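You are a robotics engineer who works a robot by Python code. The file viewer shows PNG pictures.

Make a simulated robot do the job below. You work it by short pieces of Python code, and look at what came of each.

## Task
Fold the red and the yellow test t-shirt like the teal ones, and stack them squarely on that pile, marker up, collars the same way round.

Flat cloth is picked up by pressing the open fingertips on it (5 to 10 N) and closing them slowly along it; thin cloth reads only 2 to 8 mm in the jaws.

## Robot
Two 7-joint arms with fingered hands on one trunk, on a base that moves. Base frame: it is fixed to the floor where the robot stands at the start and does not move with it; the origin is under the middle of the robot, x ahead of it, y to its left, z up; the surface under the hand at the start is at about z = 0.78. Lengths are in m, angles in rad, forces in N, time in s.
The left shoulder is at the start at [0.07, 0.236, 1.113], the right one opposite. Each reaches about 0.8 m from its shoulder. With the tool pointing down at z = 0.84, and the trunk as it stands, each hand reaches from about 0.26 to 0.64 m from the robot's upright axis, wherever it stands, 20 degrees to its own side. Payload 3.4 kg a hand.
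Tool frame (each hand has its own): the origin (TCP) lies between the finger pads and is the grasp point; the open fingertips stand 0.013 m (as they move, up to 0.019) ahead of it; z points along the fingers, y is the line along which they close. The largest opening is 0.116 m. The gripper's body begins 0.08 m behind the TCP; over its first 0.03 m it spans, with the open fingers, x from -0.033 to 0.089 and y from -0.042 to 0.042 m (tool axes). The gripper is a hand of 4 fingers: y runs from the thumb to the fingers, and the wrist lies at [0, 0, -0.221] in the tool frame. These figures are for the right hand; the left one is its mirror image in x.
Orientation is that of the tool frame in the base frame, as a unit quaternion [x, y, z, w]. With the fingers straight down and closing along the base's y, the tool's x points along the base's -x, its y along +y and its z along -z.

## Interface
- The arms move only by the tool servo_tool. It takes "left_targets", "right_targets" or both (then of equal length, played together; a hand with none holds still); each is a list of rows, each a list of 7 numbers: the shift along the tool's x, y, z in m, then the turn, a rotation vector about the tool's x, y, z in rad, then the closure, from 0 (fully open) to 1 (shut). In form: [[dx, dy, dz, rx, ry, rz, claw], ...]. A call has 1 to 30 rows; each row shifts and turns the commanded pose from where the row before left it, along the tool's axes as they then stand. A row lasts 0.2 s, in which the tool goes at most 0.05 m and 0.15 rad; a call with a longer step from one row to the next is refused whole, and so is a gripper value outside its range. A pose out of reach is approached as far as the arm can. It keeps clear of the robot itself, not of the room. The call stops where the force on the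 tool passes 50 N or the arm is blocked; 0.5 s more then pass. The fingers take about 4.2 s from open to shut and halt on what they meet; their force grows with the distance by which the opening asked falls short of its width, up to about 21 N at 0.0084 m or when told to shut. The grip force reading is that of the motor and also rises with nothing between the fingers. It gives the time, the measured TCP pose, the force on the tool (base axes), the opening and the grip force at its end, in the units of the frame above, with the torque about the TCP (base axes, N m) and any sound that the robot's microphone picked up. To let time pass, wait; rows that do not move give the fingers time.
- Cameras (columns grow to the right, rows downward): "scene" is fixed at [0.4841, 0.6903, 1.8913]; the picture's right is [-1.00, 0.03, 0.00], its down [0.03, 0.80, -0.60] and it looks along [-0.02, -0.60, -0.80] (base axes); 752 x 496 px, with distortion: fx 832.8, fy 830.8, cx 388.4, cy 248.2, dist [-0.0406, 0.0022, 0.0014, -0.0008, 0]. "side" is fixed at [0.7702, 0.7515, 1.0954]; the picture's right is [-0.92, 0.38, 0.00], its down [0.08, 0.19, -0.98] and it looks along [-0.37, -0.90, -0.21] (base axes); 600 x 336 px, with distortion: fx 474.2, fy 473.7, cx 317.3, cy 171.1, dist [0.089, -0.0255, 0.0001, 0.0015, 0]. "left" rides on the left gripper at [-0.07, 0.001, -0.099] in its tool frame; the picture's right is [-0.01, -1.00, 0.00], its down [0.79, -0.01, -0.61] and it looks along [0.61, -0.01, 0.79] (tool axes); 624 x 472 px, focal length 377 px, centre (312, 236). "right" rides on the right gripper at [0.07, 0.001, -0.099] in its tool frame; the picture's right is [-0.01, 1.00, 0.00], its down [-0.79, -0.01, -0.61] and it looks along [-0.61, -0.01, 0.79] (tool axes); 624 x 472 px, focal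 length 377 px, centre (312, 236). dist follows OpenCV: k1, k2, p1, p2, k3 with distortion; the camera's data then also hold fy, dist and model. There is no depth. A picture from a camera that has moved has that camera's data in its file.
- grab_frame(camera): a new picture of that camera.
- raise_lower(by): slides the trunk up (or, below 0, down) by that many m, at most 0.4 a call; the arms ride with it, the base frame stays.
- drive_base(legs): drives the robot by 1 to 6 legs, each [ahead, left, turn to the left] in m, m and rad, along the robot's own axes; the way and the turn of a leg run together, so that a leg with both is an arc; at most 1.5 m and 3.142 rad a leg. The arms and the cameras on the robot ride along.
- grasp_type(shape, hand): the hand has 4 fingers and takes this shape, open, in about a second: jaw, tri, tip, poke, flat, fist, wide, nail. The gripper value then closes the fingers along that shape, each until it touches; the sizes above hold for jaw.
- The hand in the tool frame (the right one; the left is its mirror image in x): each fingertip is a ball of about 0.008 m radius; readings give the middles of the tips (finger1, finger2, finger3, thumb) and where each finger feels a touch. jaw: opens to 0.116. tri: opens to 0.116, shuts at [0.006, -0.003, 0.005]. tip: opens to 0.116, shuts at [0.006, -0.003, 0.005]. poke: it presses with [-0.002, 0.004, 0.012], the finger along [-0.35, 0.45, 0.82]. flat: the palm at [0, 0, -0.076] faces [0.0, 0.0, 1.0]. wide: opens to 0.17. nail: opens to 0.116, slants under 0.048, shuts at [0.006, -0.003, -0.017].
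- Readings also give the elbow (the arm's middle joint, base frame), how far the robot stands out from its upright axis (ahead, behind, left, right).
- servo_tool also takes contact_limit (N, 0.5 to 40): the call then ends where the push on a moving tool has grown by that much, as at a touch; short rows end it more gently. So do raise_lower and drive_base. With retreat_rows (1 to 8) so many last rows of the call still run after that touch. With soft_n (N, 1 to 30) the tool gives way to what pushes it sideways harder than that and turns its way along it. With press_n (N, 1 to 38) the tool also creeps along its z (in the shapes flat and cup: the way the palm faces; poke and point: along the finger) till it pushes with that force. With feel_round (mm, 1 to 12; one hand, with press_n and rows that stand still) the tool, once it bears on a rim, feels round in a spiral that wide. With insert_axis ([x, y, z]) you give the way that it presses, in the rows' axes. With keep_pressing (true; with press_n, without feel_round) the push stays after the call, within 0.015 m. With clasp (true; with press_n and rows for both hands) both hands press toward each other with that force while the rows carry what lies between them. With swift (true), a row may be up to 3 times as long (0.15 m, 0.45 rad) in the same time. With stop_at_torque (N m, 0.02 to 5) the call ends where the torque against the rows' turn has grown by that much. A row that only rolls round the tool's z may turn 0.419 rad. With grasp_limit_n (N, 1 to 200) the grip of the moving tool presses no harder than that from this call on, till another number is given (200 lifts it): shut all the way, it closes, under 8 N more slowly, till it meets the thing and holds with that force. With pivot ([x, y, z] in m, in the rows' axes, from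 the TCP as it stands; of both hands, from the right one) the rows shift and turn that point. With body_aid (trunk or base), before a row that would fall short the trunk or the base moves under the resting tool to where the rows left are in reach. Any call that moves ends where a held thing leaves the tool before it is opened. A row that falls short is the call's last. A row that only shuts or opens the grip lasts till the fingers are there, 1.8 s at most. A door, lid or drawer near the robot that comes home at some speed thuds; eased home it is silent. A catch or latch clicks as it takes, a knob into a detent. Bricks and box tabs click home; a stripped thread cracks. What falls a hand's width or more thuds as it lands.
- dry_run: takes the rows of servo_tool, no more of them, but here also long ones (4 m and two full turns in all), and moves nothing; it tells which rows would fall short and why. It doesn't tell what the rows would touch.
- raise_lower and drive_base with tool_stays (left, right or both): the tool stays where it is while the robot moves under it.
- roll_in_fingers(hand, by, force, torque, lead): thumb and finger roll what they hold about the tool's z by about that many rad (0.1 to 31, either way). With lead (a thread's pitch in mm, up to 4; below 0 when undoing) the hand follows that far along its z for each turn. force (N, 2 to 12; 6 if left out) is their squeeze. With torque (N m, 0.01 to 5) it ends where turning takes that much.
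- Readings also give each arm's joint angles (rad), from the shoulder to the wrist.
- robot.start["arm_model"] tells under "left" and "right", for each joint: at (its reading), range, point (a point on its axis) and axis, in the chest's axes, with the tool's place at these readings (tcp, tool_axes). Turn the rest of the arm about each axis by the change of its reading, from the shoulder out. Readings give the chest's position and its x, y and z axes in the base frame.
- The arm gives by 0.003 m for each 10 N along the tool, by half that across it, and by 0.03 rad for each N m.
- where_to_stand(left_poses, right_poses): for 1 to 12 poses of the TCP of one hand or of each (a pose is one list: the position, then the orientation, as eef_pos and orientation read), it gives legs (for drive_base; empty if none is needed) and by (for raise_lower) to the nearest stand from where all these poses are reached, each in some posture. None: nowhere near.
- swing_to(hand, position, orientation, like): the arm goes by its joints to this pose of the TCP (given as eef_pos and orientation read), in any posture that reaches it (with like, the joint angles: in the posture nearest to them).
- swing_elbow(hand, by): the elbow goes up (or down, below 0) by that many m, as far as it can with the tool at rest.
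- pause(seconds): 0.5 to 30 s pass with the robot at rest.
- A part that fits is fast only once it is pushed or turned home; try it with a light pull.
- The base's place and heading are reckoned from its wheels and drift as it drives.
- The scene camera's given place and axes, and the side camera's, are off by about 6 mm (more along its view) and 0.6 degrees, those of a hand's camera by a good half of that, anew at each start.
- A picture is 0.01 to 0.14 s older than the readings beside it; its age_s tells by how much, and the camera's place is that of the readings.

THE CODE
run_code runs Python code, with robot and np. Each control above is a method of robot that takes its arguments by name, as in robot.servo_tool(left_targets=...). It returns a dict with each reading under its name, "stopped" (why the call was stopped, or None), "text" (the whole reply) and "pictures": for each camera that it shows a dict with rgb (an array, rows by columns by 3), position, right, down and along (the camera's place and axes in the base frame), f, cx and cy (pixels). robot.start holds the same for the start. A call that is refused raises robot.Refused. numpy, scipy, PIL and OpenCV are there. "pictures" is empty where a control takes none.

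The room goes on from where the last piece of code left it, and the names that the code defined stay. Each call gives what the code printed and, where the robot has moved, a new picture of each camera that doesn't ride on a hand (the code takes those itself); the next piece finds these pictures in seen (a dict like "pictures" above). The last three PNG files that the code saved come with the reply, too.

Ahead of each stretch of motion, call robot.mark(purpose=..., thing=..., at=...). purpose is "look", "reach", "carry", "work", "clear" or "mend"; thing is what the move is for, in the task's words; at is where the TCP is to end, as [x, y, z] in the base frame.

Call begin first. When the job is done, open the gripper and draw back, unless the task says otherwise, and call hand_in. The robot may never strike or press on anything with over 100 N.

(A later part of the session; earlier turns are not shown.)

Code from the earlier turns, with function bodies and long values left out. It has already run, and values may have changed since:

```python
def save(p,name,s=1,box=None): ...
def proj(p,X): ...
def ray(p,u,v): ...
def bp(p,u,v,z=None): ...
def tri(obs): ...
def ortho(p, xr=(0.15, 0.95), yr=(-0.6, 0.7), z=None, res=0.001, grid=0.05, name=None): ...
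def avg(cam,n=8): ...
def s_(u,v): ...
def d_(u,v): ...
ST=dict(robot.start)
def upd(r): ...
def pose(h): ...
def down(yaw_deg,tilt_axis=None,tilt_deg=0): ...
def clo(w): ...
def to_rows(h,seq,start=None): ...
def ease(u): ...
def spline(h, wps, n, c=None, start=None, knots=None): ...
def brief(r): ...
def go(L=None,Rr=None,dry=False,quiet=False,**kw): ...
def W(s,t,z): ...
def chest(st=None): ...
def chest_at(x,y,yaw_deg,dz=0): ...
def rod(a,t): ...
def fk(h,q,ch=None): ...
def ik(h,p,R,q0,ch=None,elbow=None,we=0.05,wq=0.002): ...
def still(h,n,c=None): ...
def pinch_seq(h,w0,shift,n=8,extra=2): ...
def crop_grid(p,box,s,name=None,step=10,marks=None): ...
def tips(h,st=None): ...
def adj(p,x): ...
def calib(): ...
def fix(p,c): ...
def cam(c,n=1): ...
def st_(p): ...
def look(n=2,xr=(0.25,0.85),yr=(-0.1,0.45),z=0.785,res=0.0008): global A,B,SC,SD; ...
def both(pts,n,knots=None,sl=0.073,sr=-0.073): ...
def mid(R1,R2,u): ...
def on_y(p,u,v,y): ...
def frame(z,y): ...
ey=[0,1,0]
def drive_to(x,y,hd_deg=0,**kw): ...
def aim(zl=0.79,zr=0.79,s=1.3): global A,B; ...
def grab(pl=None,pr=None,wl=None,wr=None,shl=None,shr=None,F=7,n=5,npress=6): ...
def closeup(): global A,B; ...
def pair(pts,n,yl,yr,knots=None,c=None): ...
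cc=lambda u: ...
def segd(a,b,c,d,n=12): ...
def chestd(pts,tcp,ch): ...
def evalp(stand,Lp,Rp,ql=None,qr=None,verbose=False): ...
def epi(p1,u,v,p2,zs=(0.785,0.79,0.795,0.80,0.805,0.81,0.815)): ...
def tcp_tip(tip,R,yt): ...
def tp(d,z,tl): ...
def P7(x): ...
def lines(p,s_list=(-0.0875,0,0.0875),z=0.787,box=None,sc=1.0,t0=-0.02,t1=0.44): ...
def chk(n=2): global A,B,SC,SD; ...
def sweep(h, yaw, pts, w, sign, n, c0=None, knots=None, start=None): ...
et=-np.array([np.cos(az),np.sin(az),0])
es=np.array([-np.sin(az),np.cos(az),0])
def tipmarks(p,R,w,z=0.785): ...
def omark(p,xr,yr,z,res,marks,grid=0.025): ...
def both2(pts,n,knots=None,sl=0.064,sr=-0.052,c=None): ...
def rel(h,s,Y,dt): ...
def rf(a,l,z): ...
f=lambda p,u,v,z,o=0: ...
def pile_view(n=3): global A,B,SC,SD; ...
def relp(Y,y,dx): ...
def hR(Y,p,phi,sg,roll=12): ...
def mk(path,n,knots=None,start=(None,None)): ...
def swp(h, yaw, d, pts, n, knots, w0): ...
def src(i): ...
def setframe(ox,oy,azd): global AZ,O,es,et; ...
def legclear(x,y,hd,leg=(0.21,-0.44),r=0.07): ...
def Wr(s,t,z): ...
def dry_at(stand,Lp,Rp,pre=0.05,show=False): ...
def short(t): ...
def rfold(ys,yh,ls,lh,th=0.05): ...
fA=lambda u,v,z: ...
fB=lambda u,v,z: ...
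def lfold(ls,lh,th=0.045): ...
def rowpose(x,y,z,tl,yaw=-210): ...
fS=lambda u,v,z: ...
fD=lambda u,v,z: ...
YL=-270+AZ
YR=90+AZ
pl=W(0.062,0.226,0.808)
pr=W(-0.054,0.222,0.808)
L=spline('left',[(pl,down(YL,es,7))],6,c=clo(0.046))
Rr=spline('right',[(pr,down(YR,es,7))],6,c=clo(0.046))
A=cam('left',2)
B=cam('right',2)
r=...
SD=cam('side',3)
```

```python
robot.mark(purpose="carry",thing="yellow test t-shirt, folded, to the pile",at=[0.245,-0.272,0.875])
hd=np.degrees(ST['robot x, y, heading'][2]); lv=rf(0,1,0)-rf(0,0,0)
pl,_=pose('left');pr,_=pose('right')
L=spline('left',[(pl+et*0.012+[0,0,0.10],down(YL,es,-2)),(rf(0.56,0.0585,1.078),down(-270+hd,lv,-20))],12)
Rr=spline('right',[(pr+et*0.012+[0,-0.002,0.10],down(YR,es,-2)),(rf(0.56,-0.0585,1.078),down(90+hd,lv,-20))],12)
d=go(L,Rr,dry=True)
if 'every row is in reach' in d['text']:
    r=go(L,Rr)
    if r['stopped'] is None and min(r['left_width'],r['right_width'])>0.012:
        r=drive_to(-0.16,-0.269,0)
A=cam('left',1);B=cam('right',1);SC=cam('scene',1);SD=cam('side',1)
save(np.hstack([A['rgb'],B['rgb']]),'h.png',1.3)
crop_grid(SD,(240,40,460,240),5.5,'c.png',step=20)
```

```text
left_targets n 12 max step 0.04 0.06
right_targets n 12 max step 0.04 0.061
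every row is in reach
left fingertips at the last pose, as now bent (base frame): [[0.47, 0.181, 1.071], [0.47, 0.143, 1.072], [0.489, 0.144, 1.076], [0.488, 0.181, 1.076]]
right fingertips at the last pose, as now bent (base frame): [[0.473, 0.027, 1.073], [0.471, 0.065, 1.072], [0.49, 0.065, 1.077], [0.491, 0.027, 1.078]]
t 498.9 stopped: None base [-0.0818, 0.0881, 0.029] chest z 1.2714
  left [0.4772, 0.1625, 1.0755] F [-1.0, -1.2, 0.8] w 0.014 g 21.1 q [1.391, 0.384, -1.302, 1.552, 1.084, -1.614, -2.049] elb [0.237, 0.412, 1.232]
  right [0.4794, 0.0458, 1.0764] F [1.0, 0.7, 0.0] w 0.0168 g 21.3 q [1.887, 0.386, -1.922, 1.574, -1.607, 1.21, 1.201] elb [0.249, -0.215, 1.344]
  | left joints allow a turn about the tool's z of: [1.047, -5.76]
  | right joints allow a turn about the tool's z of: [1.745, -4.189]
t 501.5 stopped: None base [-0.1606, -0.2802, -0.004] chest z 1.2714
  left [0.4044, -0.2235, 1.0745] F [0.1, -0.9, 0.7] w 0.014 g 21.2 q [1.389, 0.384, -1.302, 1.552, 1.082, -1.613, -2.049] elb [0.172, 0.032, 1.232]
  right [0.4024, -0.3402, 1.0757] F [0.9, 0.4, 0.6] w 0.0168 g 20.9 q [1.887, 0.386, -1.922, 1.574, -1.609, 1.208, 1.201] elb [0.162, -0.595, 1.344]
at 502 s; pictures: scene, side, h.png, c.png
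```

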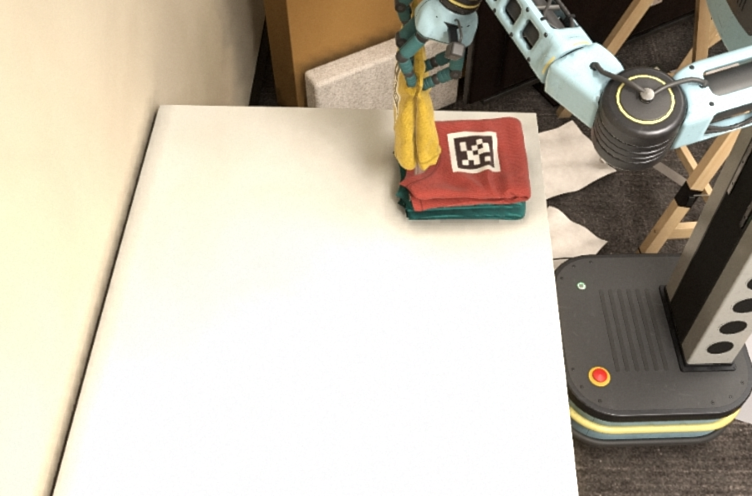

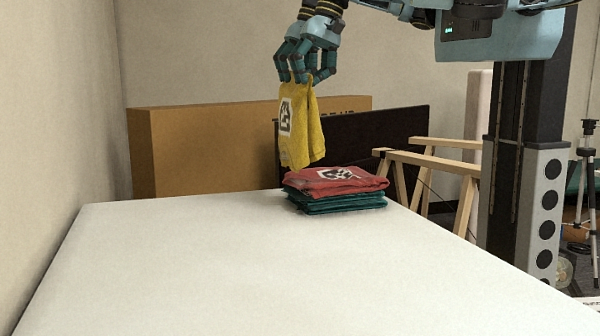

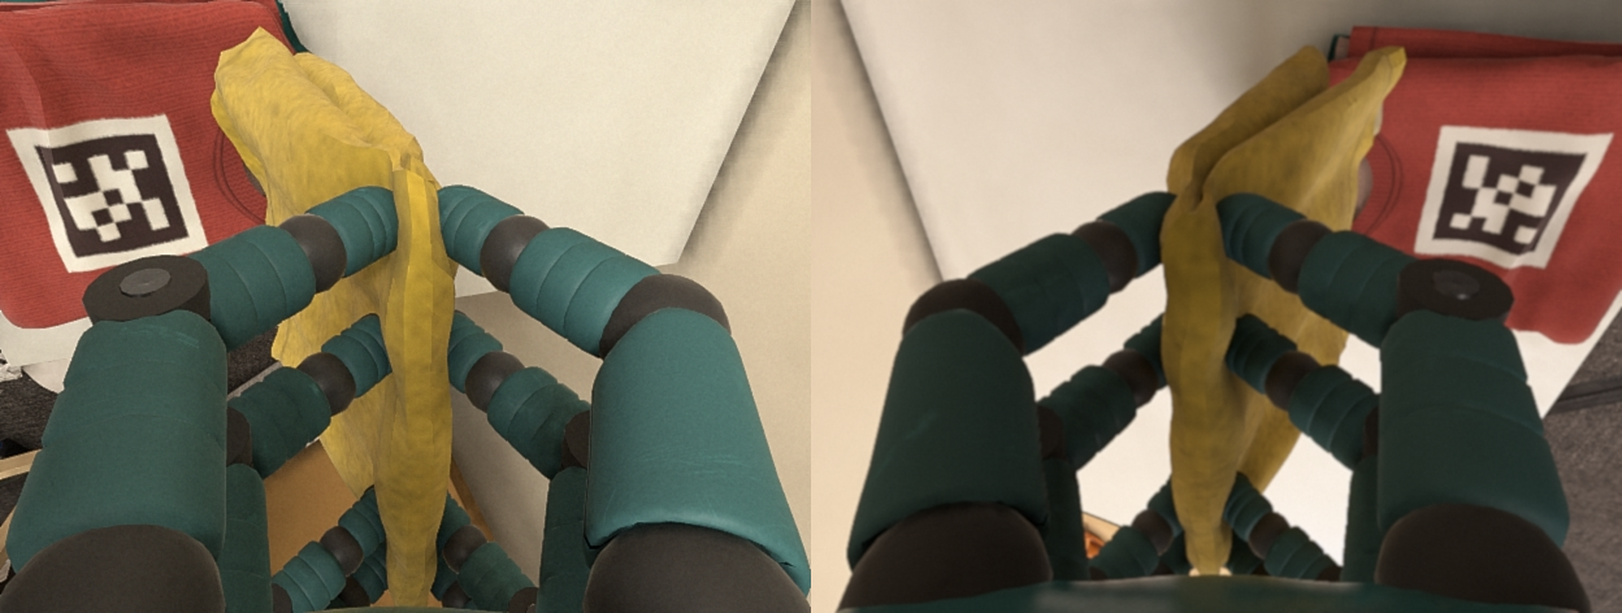

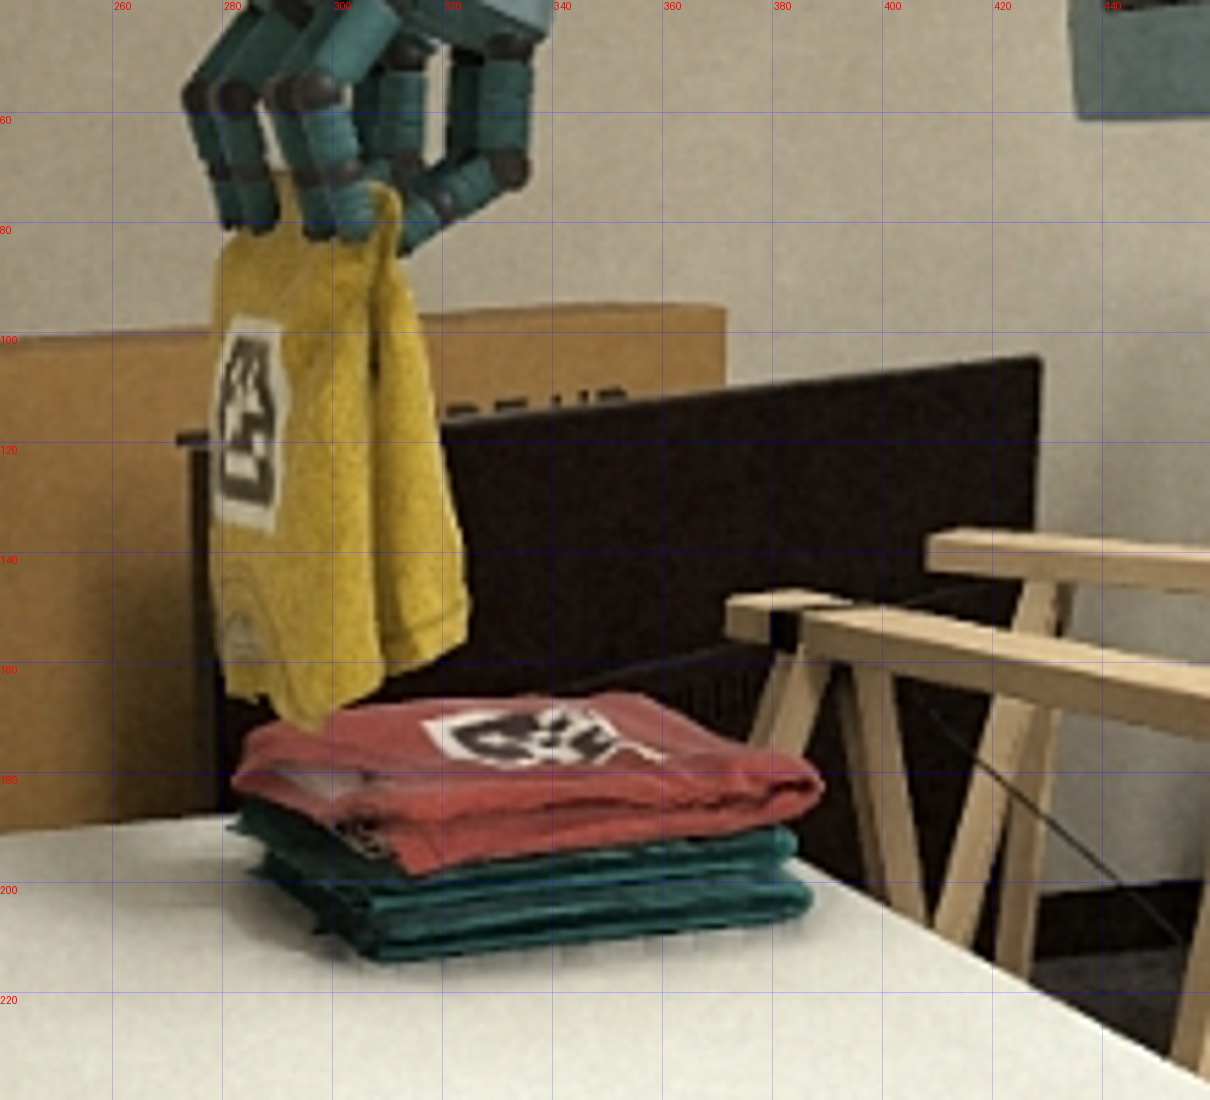

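```python
pairs={'near+y':((6,131),(1545,268)),'far+y':((165,115),(1415,250)),'far-y':((207,246),(1441,126)),'near-y':((68,272),(1611,134))}
M=[]
for k,((ua,va),(ub,vb)) in pairs.items():
    X,e=tri([(A,ua/1.3,va/1.3),(B,(ub-811)/1.3,vb/1.3)]); M.append(X); print(k,X,e)
print('centre',np.mean(M,0))
print('SC marker',[bp(SC,u,v,0.848).round(4) for u,v in [(447,132),(496,131),(500,171),(452,173)]])
print('red +y edge',[fA(u,v,0.835) for u,v in [(60,3),(200,1),(275,5)]],'red -y edge',[fB(u,v,z) for u,v,z in [(1355,27,0.82),(1500,38,0.82),(1615,45,0.82),(1420,57,0.84),(1615,60,0.84)]])
print('yellow crease ends',fA(407,172,1.09),fB(1195,200,1.085),'sides',fA(405,135,1.05),fB(1180,150,1.05))
print('yellow low corners',fA(258,28,0.895),fA(318,57,0.89),fB(1400,48,0.9),fB(1312,47,0.89))
for nm,(u,v),y in [('collarL',(296,172),-0.24),('shoulderL',(309,163),-0.2),('hemL',(324,156),-0.2),('creaseL',(310,73),-0.2)]: print(nm,on_y(SD,u,v,y))
```

```text
near+y [ 0.2607 -0.2394  0.8487] [array([ 1.6, -0.3]), array([1.2, 0.4])]
far+y [ 0.3395 -0.2379  0.8491] [array([ 1.3, -0.1]), array([1. , 0.2])]
far-y [ 0.3436 -0.3222  0.8536] [array([ 1.4, -0.3]), array([1.7, 0.2])]
near-y [ 0.26   -0.3256  0.8529] [array([ 2.2, -0.6]), array([2.7, 0.5])]
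centre [ 0.3009 -0.2813  0.8511]
SC marker [array([ 0.3402, -0.3282,  0.848 ]), array([ 0.2546, -0.3283,  0.848 ]), array([ 0.2585, -0.235 ,  0.848 ]), array([ 0.3393, -0.2328,  0.848 ])]
red +y edge [array([ 0.3032, -0.1837,  0.835 ]), array([ 0.3703, -0.1843,  0.835 ]), array([ 0.4102, -0.1871,  0.835 ])] red -y edge [array([ 0.4047, -0.366 ,  0.82  ]), array([ 0.3237, -0.3634,  0.82  ]), array([ 0.2674, -0.3624,  0.82  ]), array([ 0.3641, -0.355 ,  0.84  ]), array([ 0.2704, -0.3585,  0.84  ])]
yellow crease ends [ 0.3991 -0.1876  1.09  ] [ 0.403  -0.3692  1.085 ] sides [ 0.4129 -0.1948  1.05  ] [ 0.4216 -0.3655  1.05  ]
yellow low corners [ 0.3938 -0.1903  0.895 ] [ 0.422  -0.2051  0.89  ] [ 0.3744 -0.3686  0.9   ] [ 0.4173 -0.3655  0.89  ]
collarL [ 0.423 -0.24   0.869]
shoulderL [ 0.407 -0.2    0.896]
hemL [ 0.371 -0.2    0.909]
creaseL [ 0.403 -0.2    1.089]
at 502 s; pictures: none, as the robot has not moved
```

```python
yl,yr=-0.2755+0.0585,-0.2755-0.0585
La,Ra=pair([(0.447,1.06,24),(0.477,1.022,28)],6,yl,yr)
rest=[(0.458,1.003,30),(0.39,0.988,35),(0.32,0.951,40),(0.268,0.905,44),(0.248,0.877,47)]
L=La+spline('left',[(np.array([x,yl,z]),down(-270,ey,-p)) for x,z,p in rest],17,start=La[-1][:2])
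Rr=Ra+spline('right',[(np.array([x,yr,z]),down(90,ey,-p)) for x,z,p in rest],17,start=Ra[-1][:2])
d=go(L,Rr,dry=True)
if 'every row is in reach' in d['text']:
    r=go(L[:14],Rr[:14])
    SD=cam('side',2);crop_grid(SD,(240,70,460,230),6,'c.png',step=20)
    A=cam('left',1);B=cam('right',1);save(np.hstack([A['rgb'],B['rgb']]),'h.png',1.3)
```

```text
left_targets n 23 max step 0.027 0.039
right_targets n 23 max step 0.027 0.035
every row is in reach
left fingertips at the last pose, as now bent (base frame): [[0.243, -0.2, 0.872], [0.243, -0.238, 0.871], [0.258, -0.238, 0.885], [0.257, -0.201, 0.884]]
right fingertips at the last pose, as now bent (base frame): [[0.243, -0.355, 0.871], [0.242, -0.317, 0.871], [0.256, -0.317, 0.883], [0.257, -0.354, 0.885]]
t 506.0 stopped: None base [-0.1606, -0.2804, -0.004] chest z 1.2718
  left [0.3618, -0.2193, 0.9765] F [0.8, -0.6, 1.7] w 0.0137 g 20.8 q [1.157, 0.546, -1.51, 1.92, 0.546, -1.433, -1.714] elb [0.14, 0.072, 1.173]
  right [0.3618, -0.336, 0.9765] F [1.7, 0.9, 1.0] w 0.0164 g 21.2 q [1.761, 0.375, -2.138, 1.904, -2.297, 1.101, 1.833] elb [0.17, -0.5951, 1.306]
  | left joints allow a turn about the tool's z of: [1.92, -4.538]
  | right joints allow a turn about the tool's z of: [1.92, -5.061]
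at 507 s; pictures: scene, side, c.png, h.png
```

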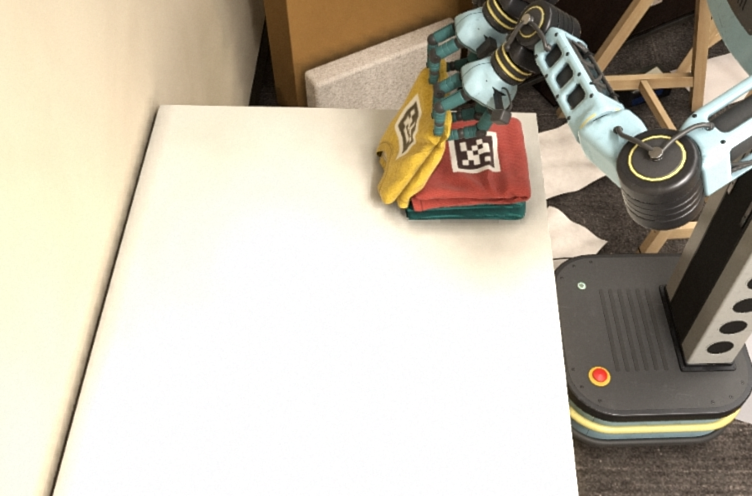

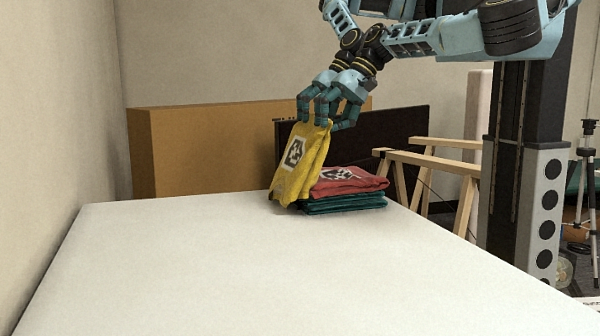

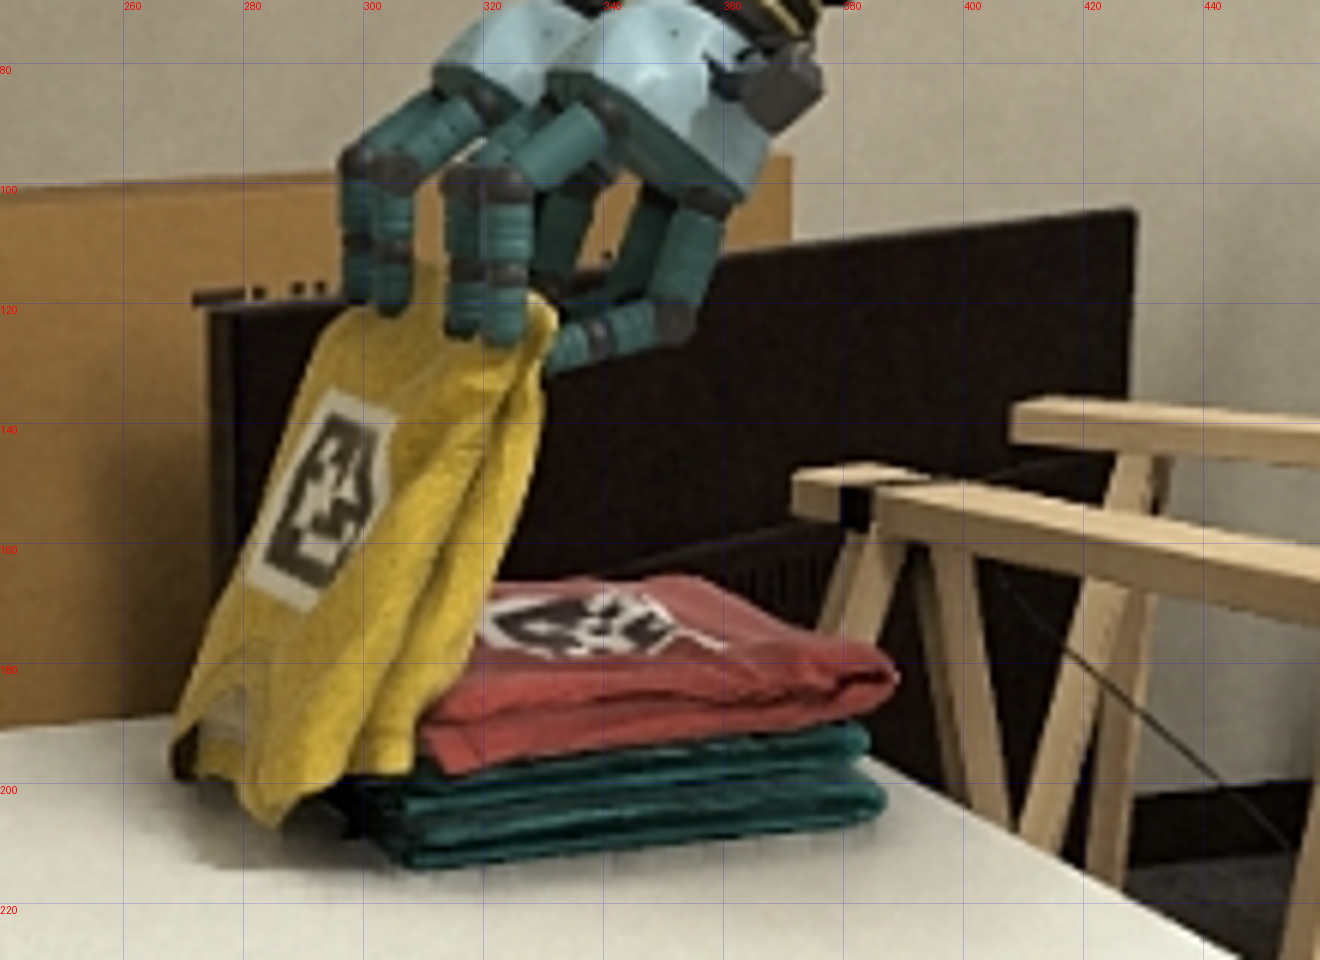

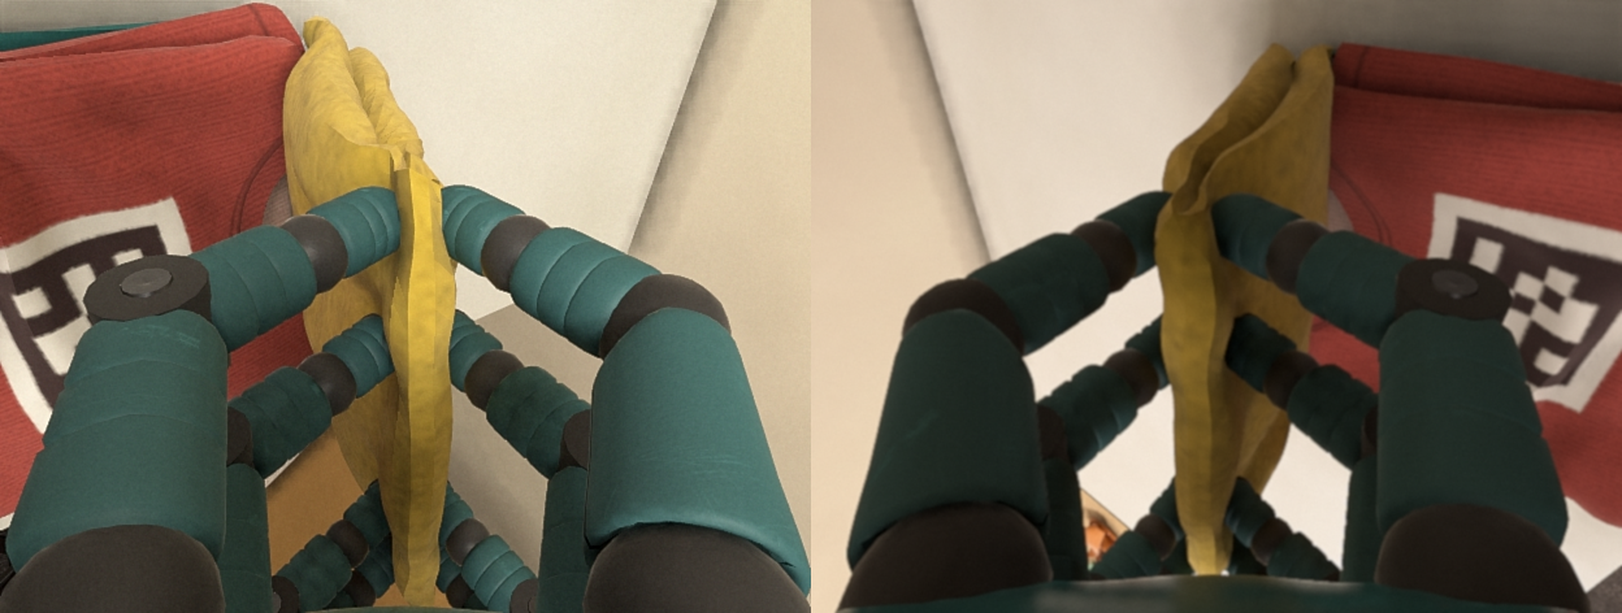

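```python
L,Rr=pair([(0.318,0.957,40),(0.27,0.912,44),(0.25,0.88,47)],9,yl,yr)
r=go(L,Rr)
pile_view()
```

```text
t 511.1 stopped: None base [-0.1606, -0.2804, -0.004] chest z 1.2717
  left [0.2495, -0.2162, 0.8804] F [0.9, -1.0, 2.4] w 0.0137 g 20.8 q [0.908, 0.56, -1.836, 2.079, -0.054, -1.52, -1.342] elb [0.1011, 0.077, 1.114]
  right [0.2491, -0.3332, 0.8804] F [2.5, 1.1, 1.6] w 0.016 g 20.7 q [1.463, 0.206, -2.353, 2.053, -2.827, 1.454, 2.339] elb [0.177, -0.553, 1.223]
  | left joints allow a turn about the tool's z of: [2.443, -5.411]
  | right joints allow a turn about the tool's z of: [0.698, -5.585]
at 512 s; pictures: scene, side, h.png, c.png, o.png
```

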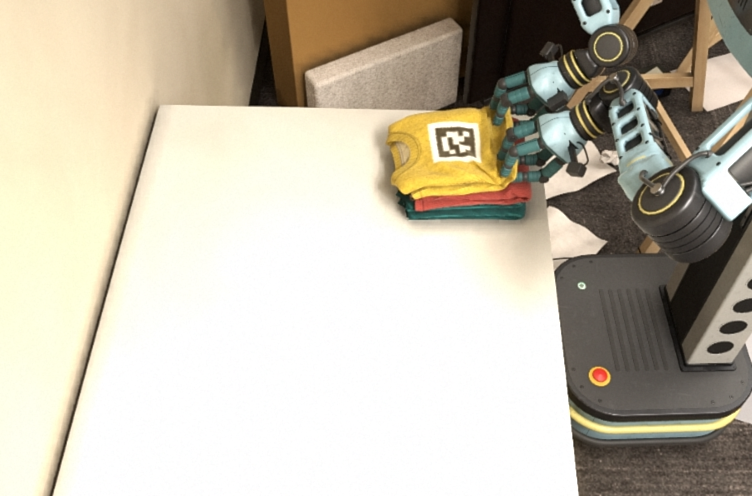

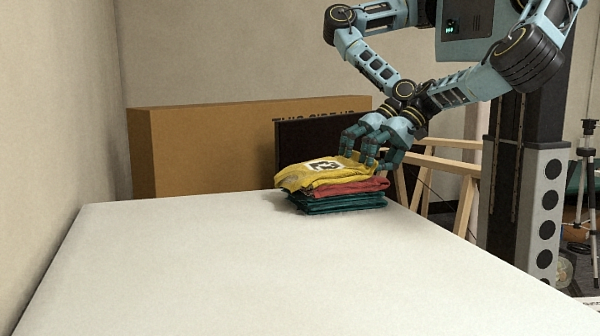

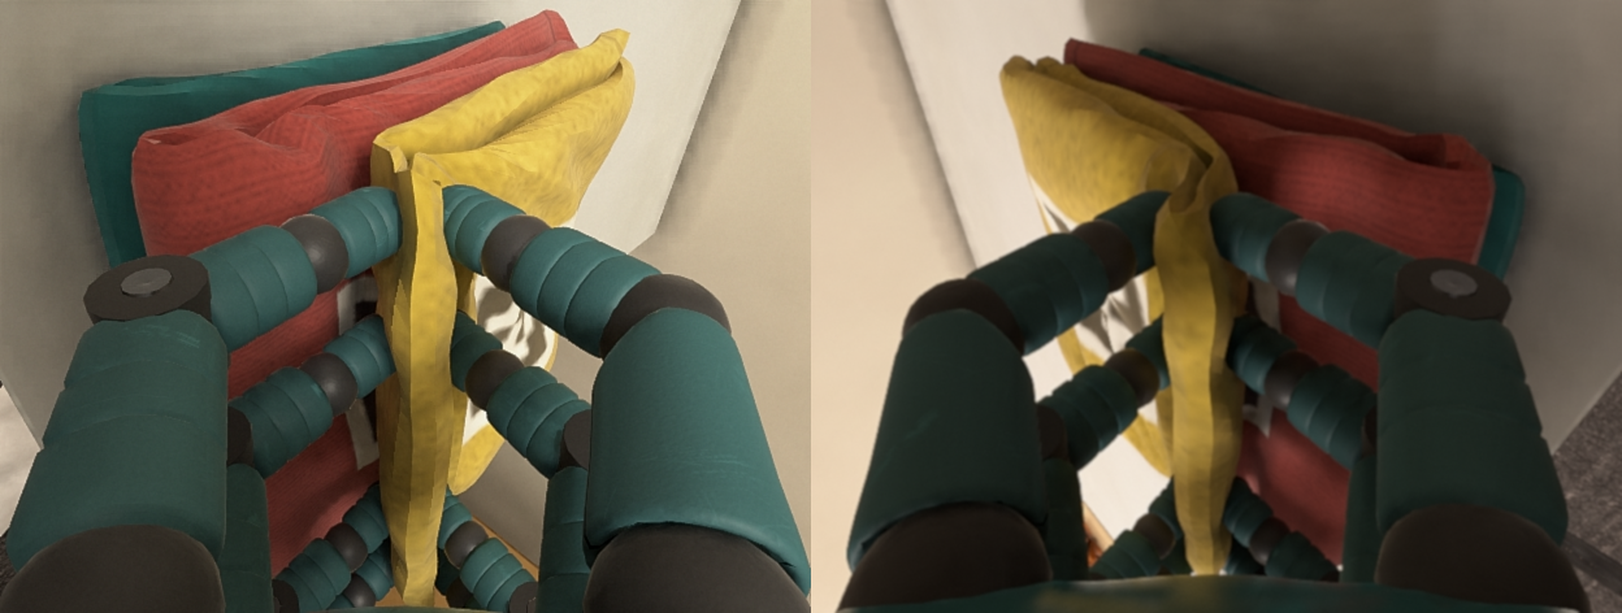

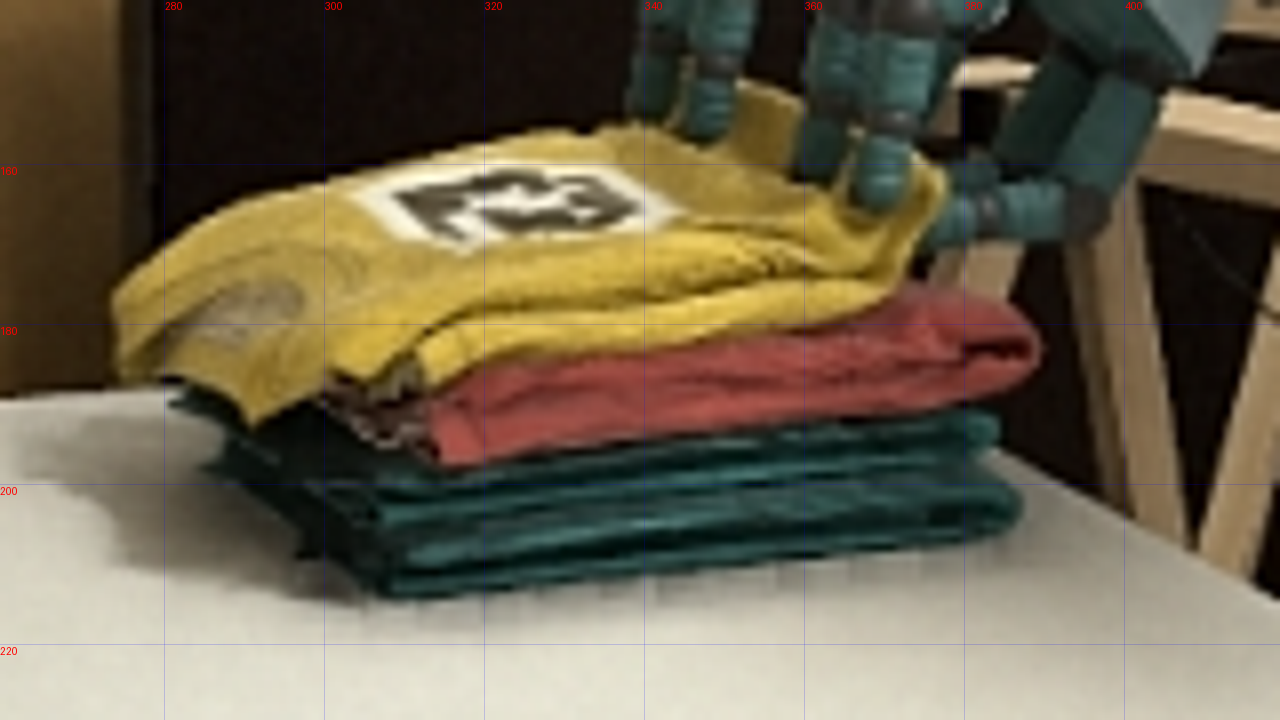

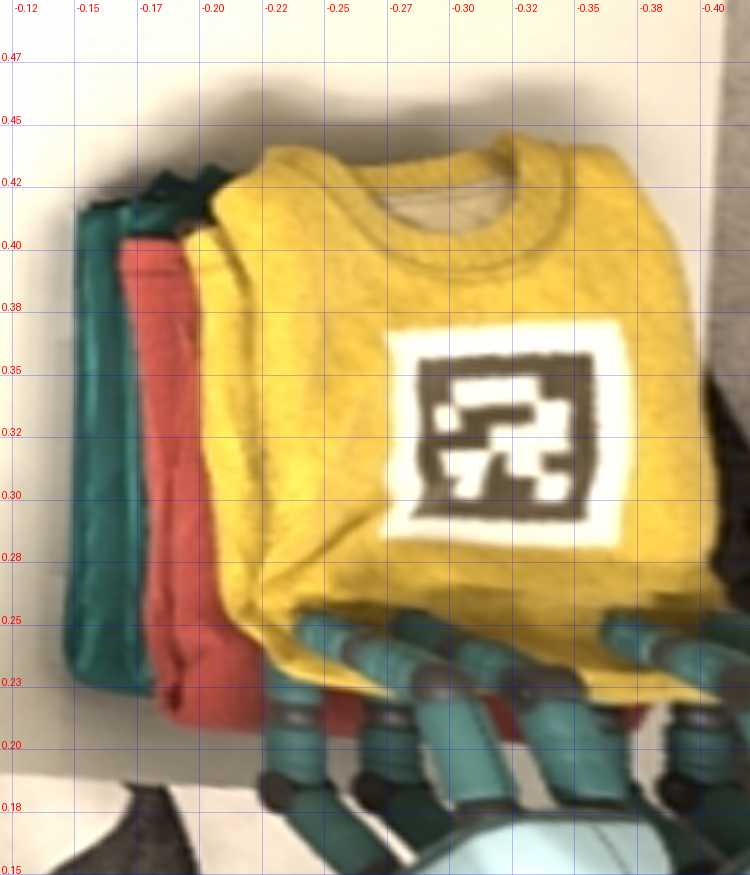

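```python
crop_grid(SC,(375,95,545,225),7,'a.png',step=10)
for k,ob in {'far+y':[(SC,431,162),(SD,316,171)],'far-y':[(SC,429,123),(SD,303,163.5)],'near+y':[(SC,481,162),(SD,344.5,166)],'near-y':[(SC,478,122),(SD,325,157)],'collarL':[(SC,390,183),(SD,290.5,192.5)]}.items(): print(k,tri(ob))
```

```text
far+y (array([ 0.3744, -0.2402,  0.8678]), [array([0.3, 0.1]), array([-0.2, -0. ])])
far-y (array([ 0.3723, -0.3303,  0.8687]), [array([ 0., -0.]), array([0., 0.])])
near+y (array([ 0.297 , -0.2377,  0.8725]), [array([-2.7, -1.6]), array([2.2, 0.6])])
near-y (array([ 0.2996, -0.3311,  0.8766]), [array([-6.5, -3.4]), array([4.8, 1.3])])
collarL (array([ 0.4411, -0.2321,  0.8257]), [array([1. , 0.5]), array([-0.7, -0.2])])
at 512 s; pictures: a.png
```

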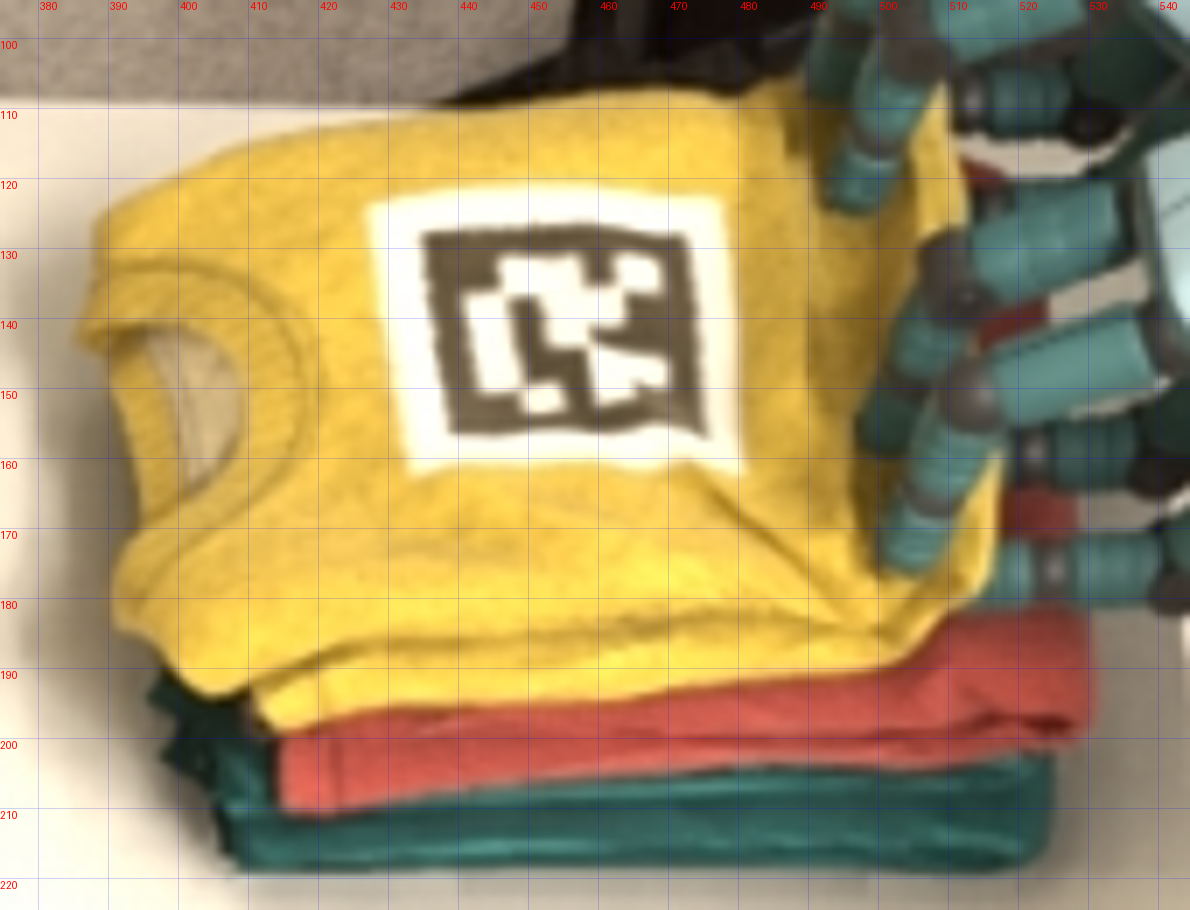

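```python
yl,yr=-0.269+0.0585,-0.269-0.0585
L,Rr=pair([(0.227,0.877,46)],5,yl,yr)
d=go(L,Rr,dry=True)
if 'every row is in reach' in d['text']:
    r=go(L,Rr); pile_view(); crop_grid(SC,(375,95,545,225),7,'o.png',step=10)
```

```text
left_targets n 5 max step 0.007 0.005
right_targets n 5 max step 0.007 0.005
every row is in reach
left fingertips at the last pose, as now bent (base frame): [[0.223, -0.192, 0.872], [0.223, -0.23, 0.872], [0.239, -0.23, 0.883], [0.238, -0.193, 0.884]]
right fingertips at the last pose, as now bent (base frame): [[0.224, -0.347, 0.874], [0.222, -0.309, 0.871], [0.237, -0.309, 0.883], [0.238, -0.346, 0.884]]
t 517.6 stopped: None base [-0.1606, -0.2804, -0.004] chest z 1.2717
  left [0.2275, -0.2109, 0.8776] F [1.3, -0.8, 2.0] w 0.0137 g 21.2 q [0.881, 0.581, -1.864, 2.129, -0.089, -1.553, -1.323] elb [0.094, 0.082, 1.11]
  right [0.2276, -0.328, 0.8775] F [2.6, 1.1, 1.1] w 0.016 g 20.8 q [1.424, 0.185, -2.344, 2.077, -2.831, 1.513, 2.365] elb [0.175, -0.547, 1.212]
  | left joints allow a turn about the tool's z of: [2.443, -5.585]
  | right joints allow a turn about the tool's z of: [0.698, -5.585]
at 518 s; pictures: scene, side, h.png, c.png, o.png
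```

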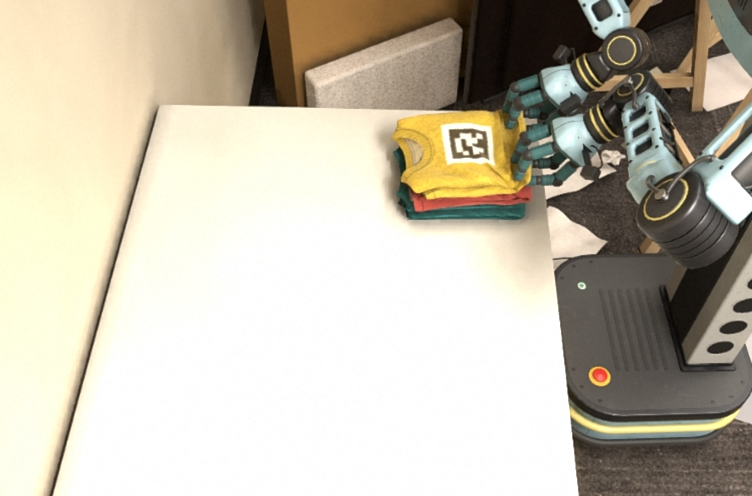

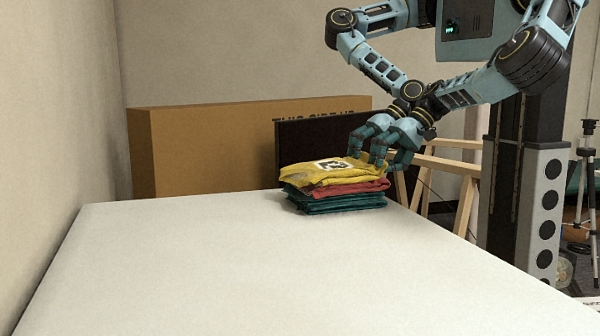

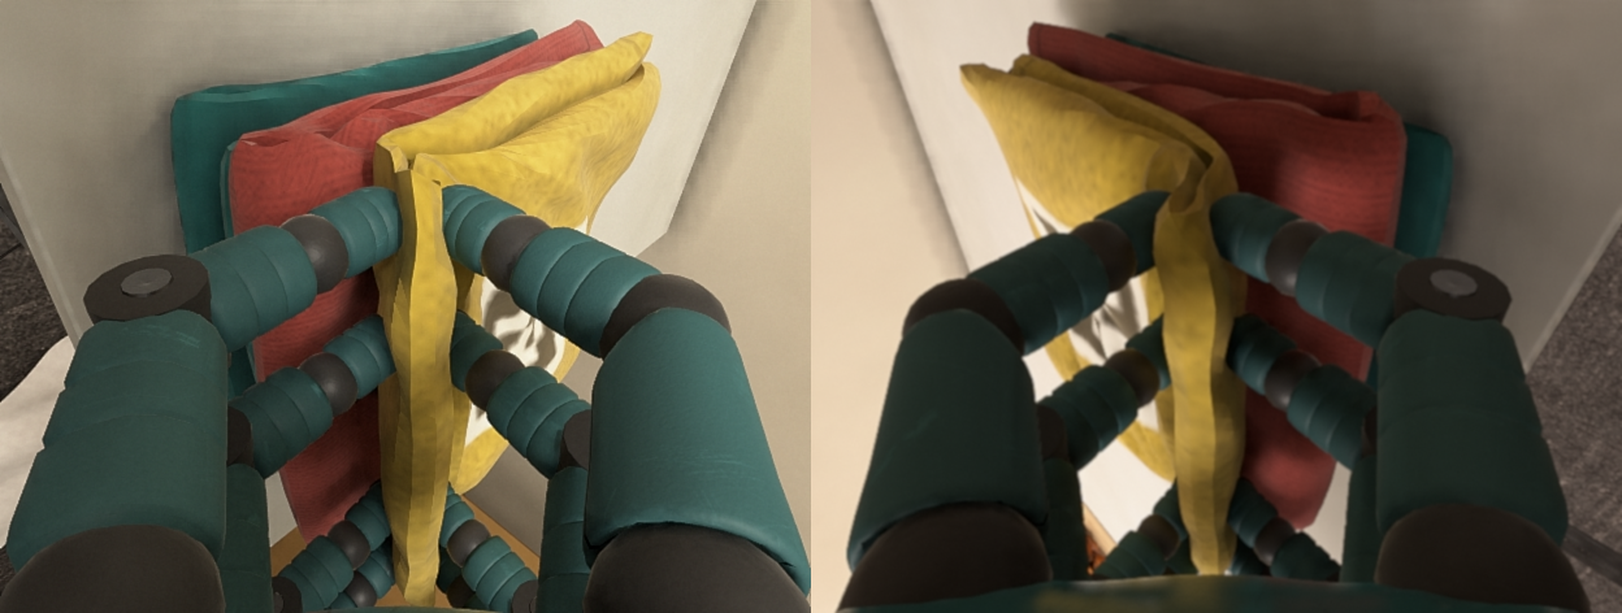

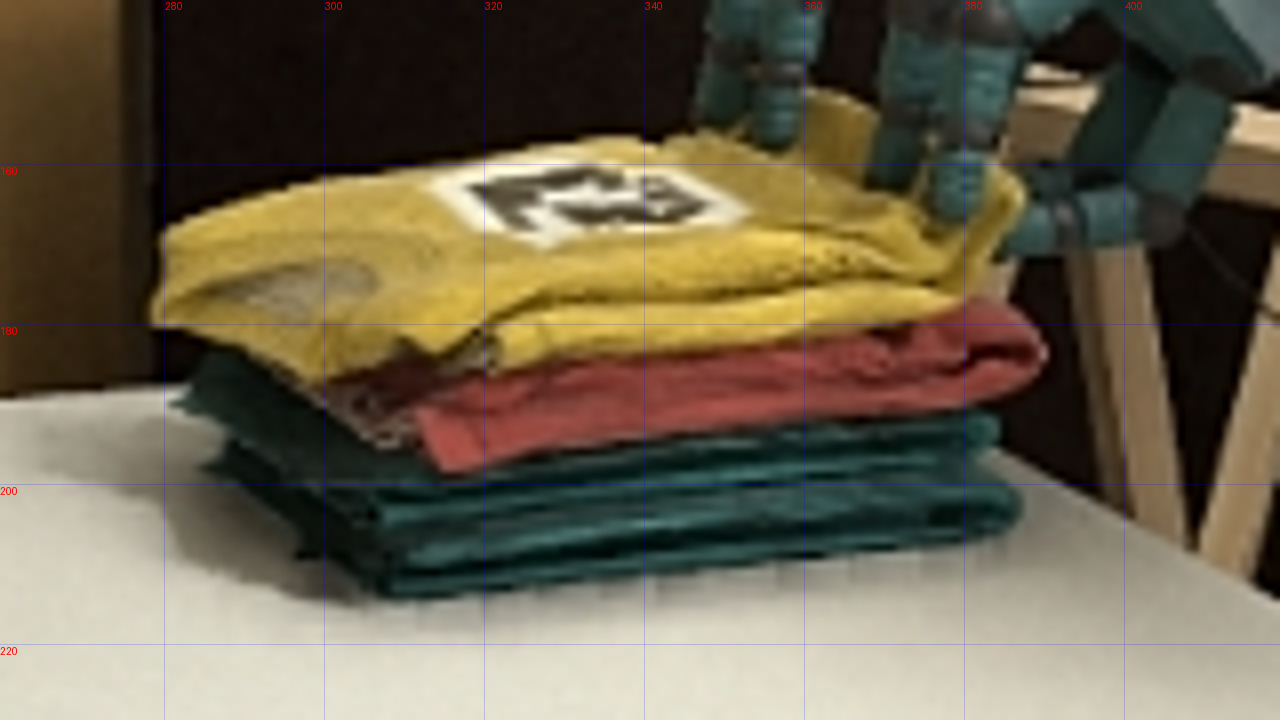

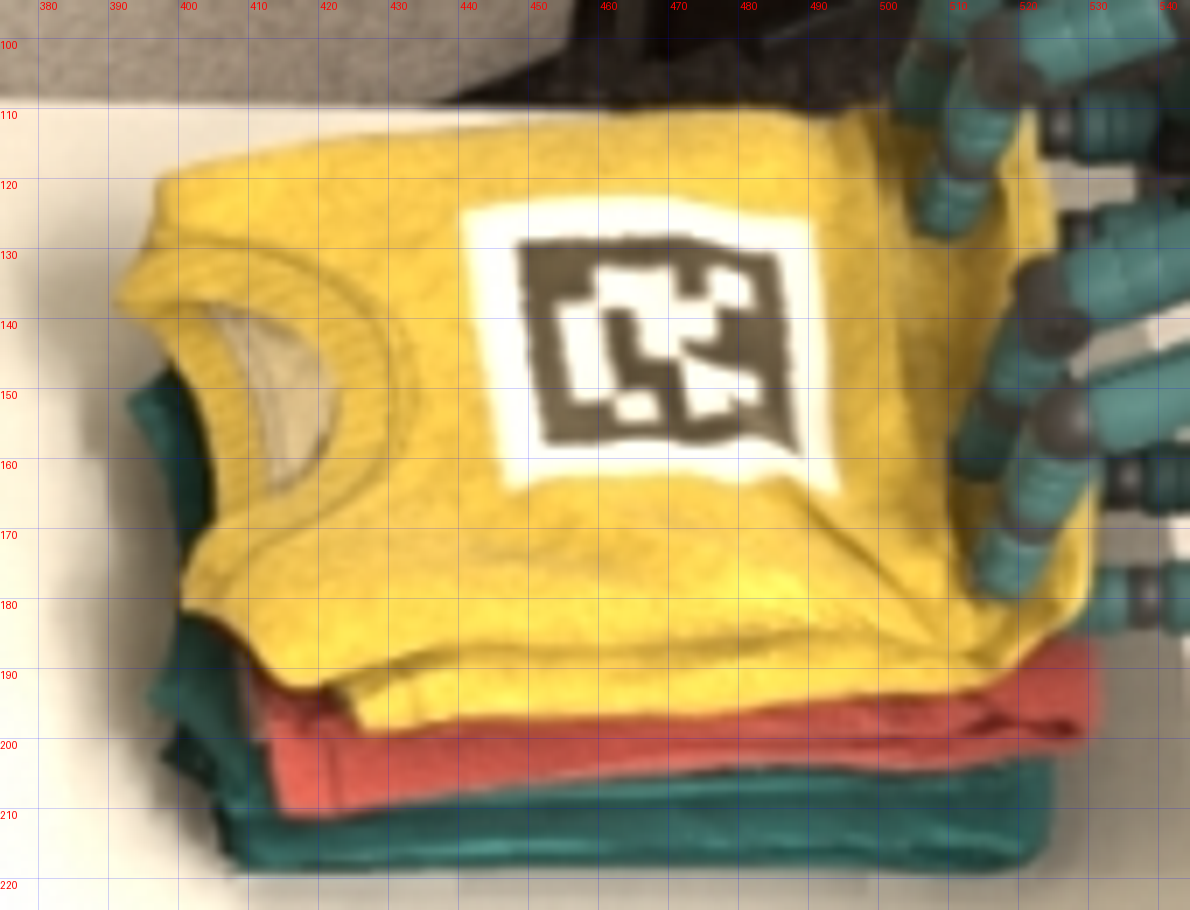

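```python
off=np.array([-0.0085,0,0.033])
L=[(p+off,R,c) for p,R,c in relp(-270,yl,0.0)[3:]]; Rr=[(p+off,R,c) for p,R,c in relp(90,yr,0.0)[3:]]
d=go(L,Rr,dry=True)
if 'every row is in reach' in d['text']:
    robot.mark(purpose="clear",thing="yellow test t-shirt",at=[float(v) for v in L[-1][0]])
    r=go(L,Rr); pile_view(); crop_grid(SC,(375,95,545,225),7,'o.png',step=10)
```

```text
left_targets n 8 max step 0.018 0.07
right_targets n 8 max step 0.018 0.07
every row is in reach
left fingertips at the last pose, as now bent (base frame): [[0.165, -0.192, 0.921], [0.166, -0.23, 0.921], [0.184, -0.23, 0.926], [0.184, -0.193, 0.927]]
right fingertips at the last pose, as now bent (base frame): [[0.167, -0.346, 0.923], [0.164, -0.308, 0.921], [0.183, -0.308, 0.926], [0.185, -0.345, 0.927]]
t 524.5 stopped: None base [-0.1606, -0.2804, -0.004] chest z 1.2718
  left [0.1711, -0.2108, 0.9249] F [1.0, -0.7, 1.9] w 0.0324 g 0.1 q [0.937, 0.628, -1.618, 2.342, 0.513, -1.681, -1.461] elb [0.1029, 0.093, 1.13]
  right [0.1709, -0.3276, 0.9249] F [1.1, 0.2, 0.4] w 0.0316 g 0.1 q [1.595, 0.346, -2.126, 2.285, -2.302, 1.34, 2.122] elb [0.174, -0.587, 1.263]
  | left joints allow a turn about the tool's z of: [2.618, -5.061]
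  | right joints allow a turn about the tool's z of: [1.571, -3.316]
at 525 s; pictures: scene, side, h.png, c.png, o.png
```

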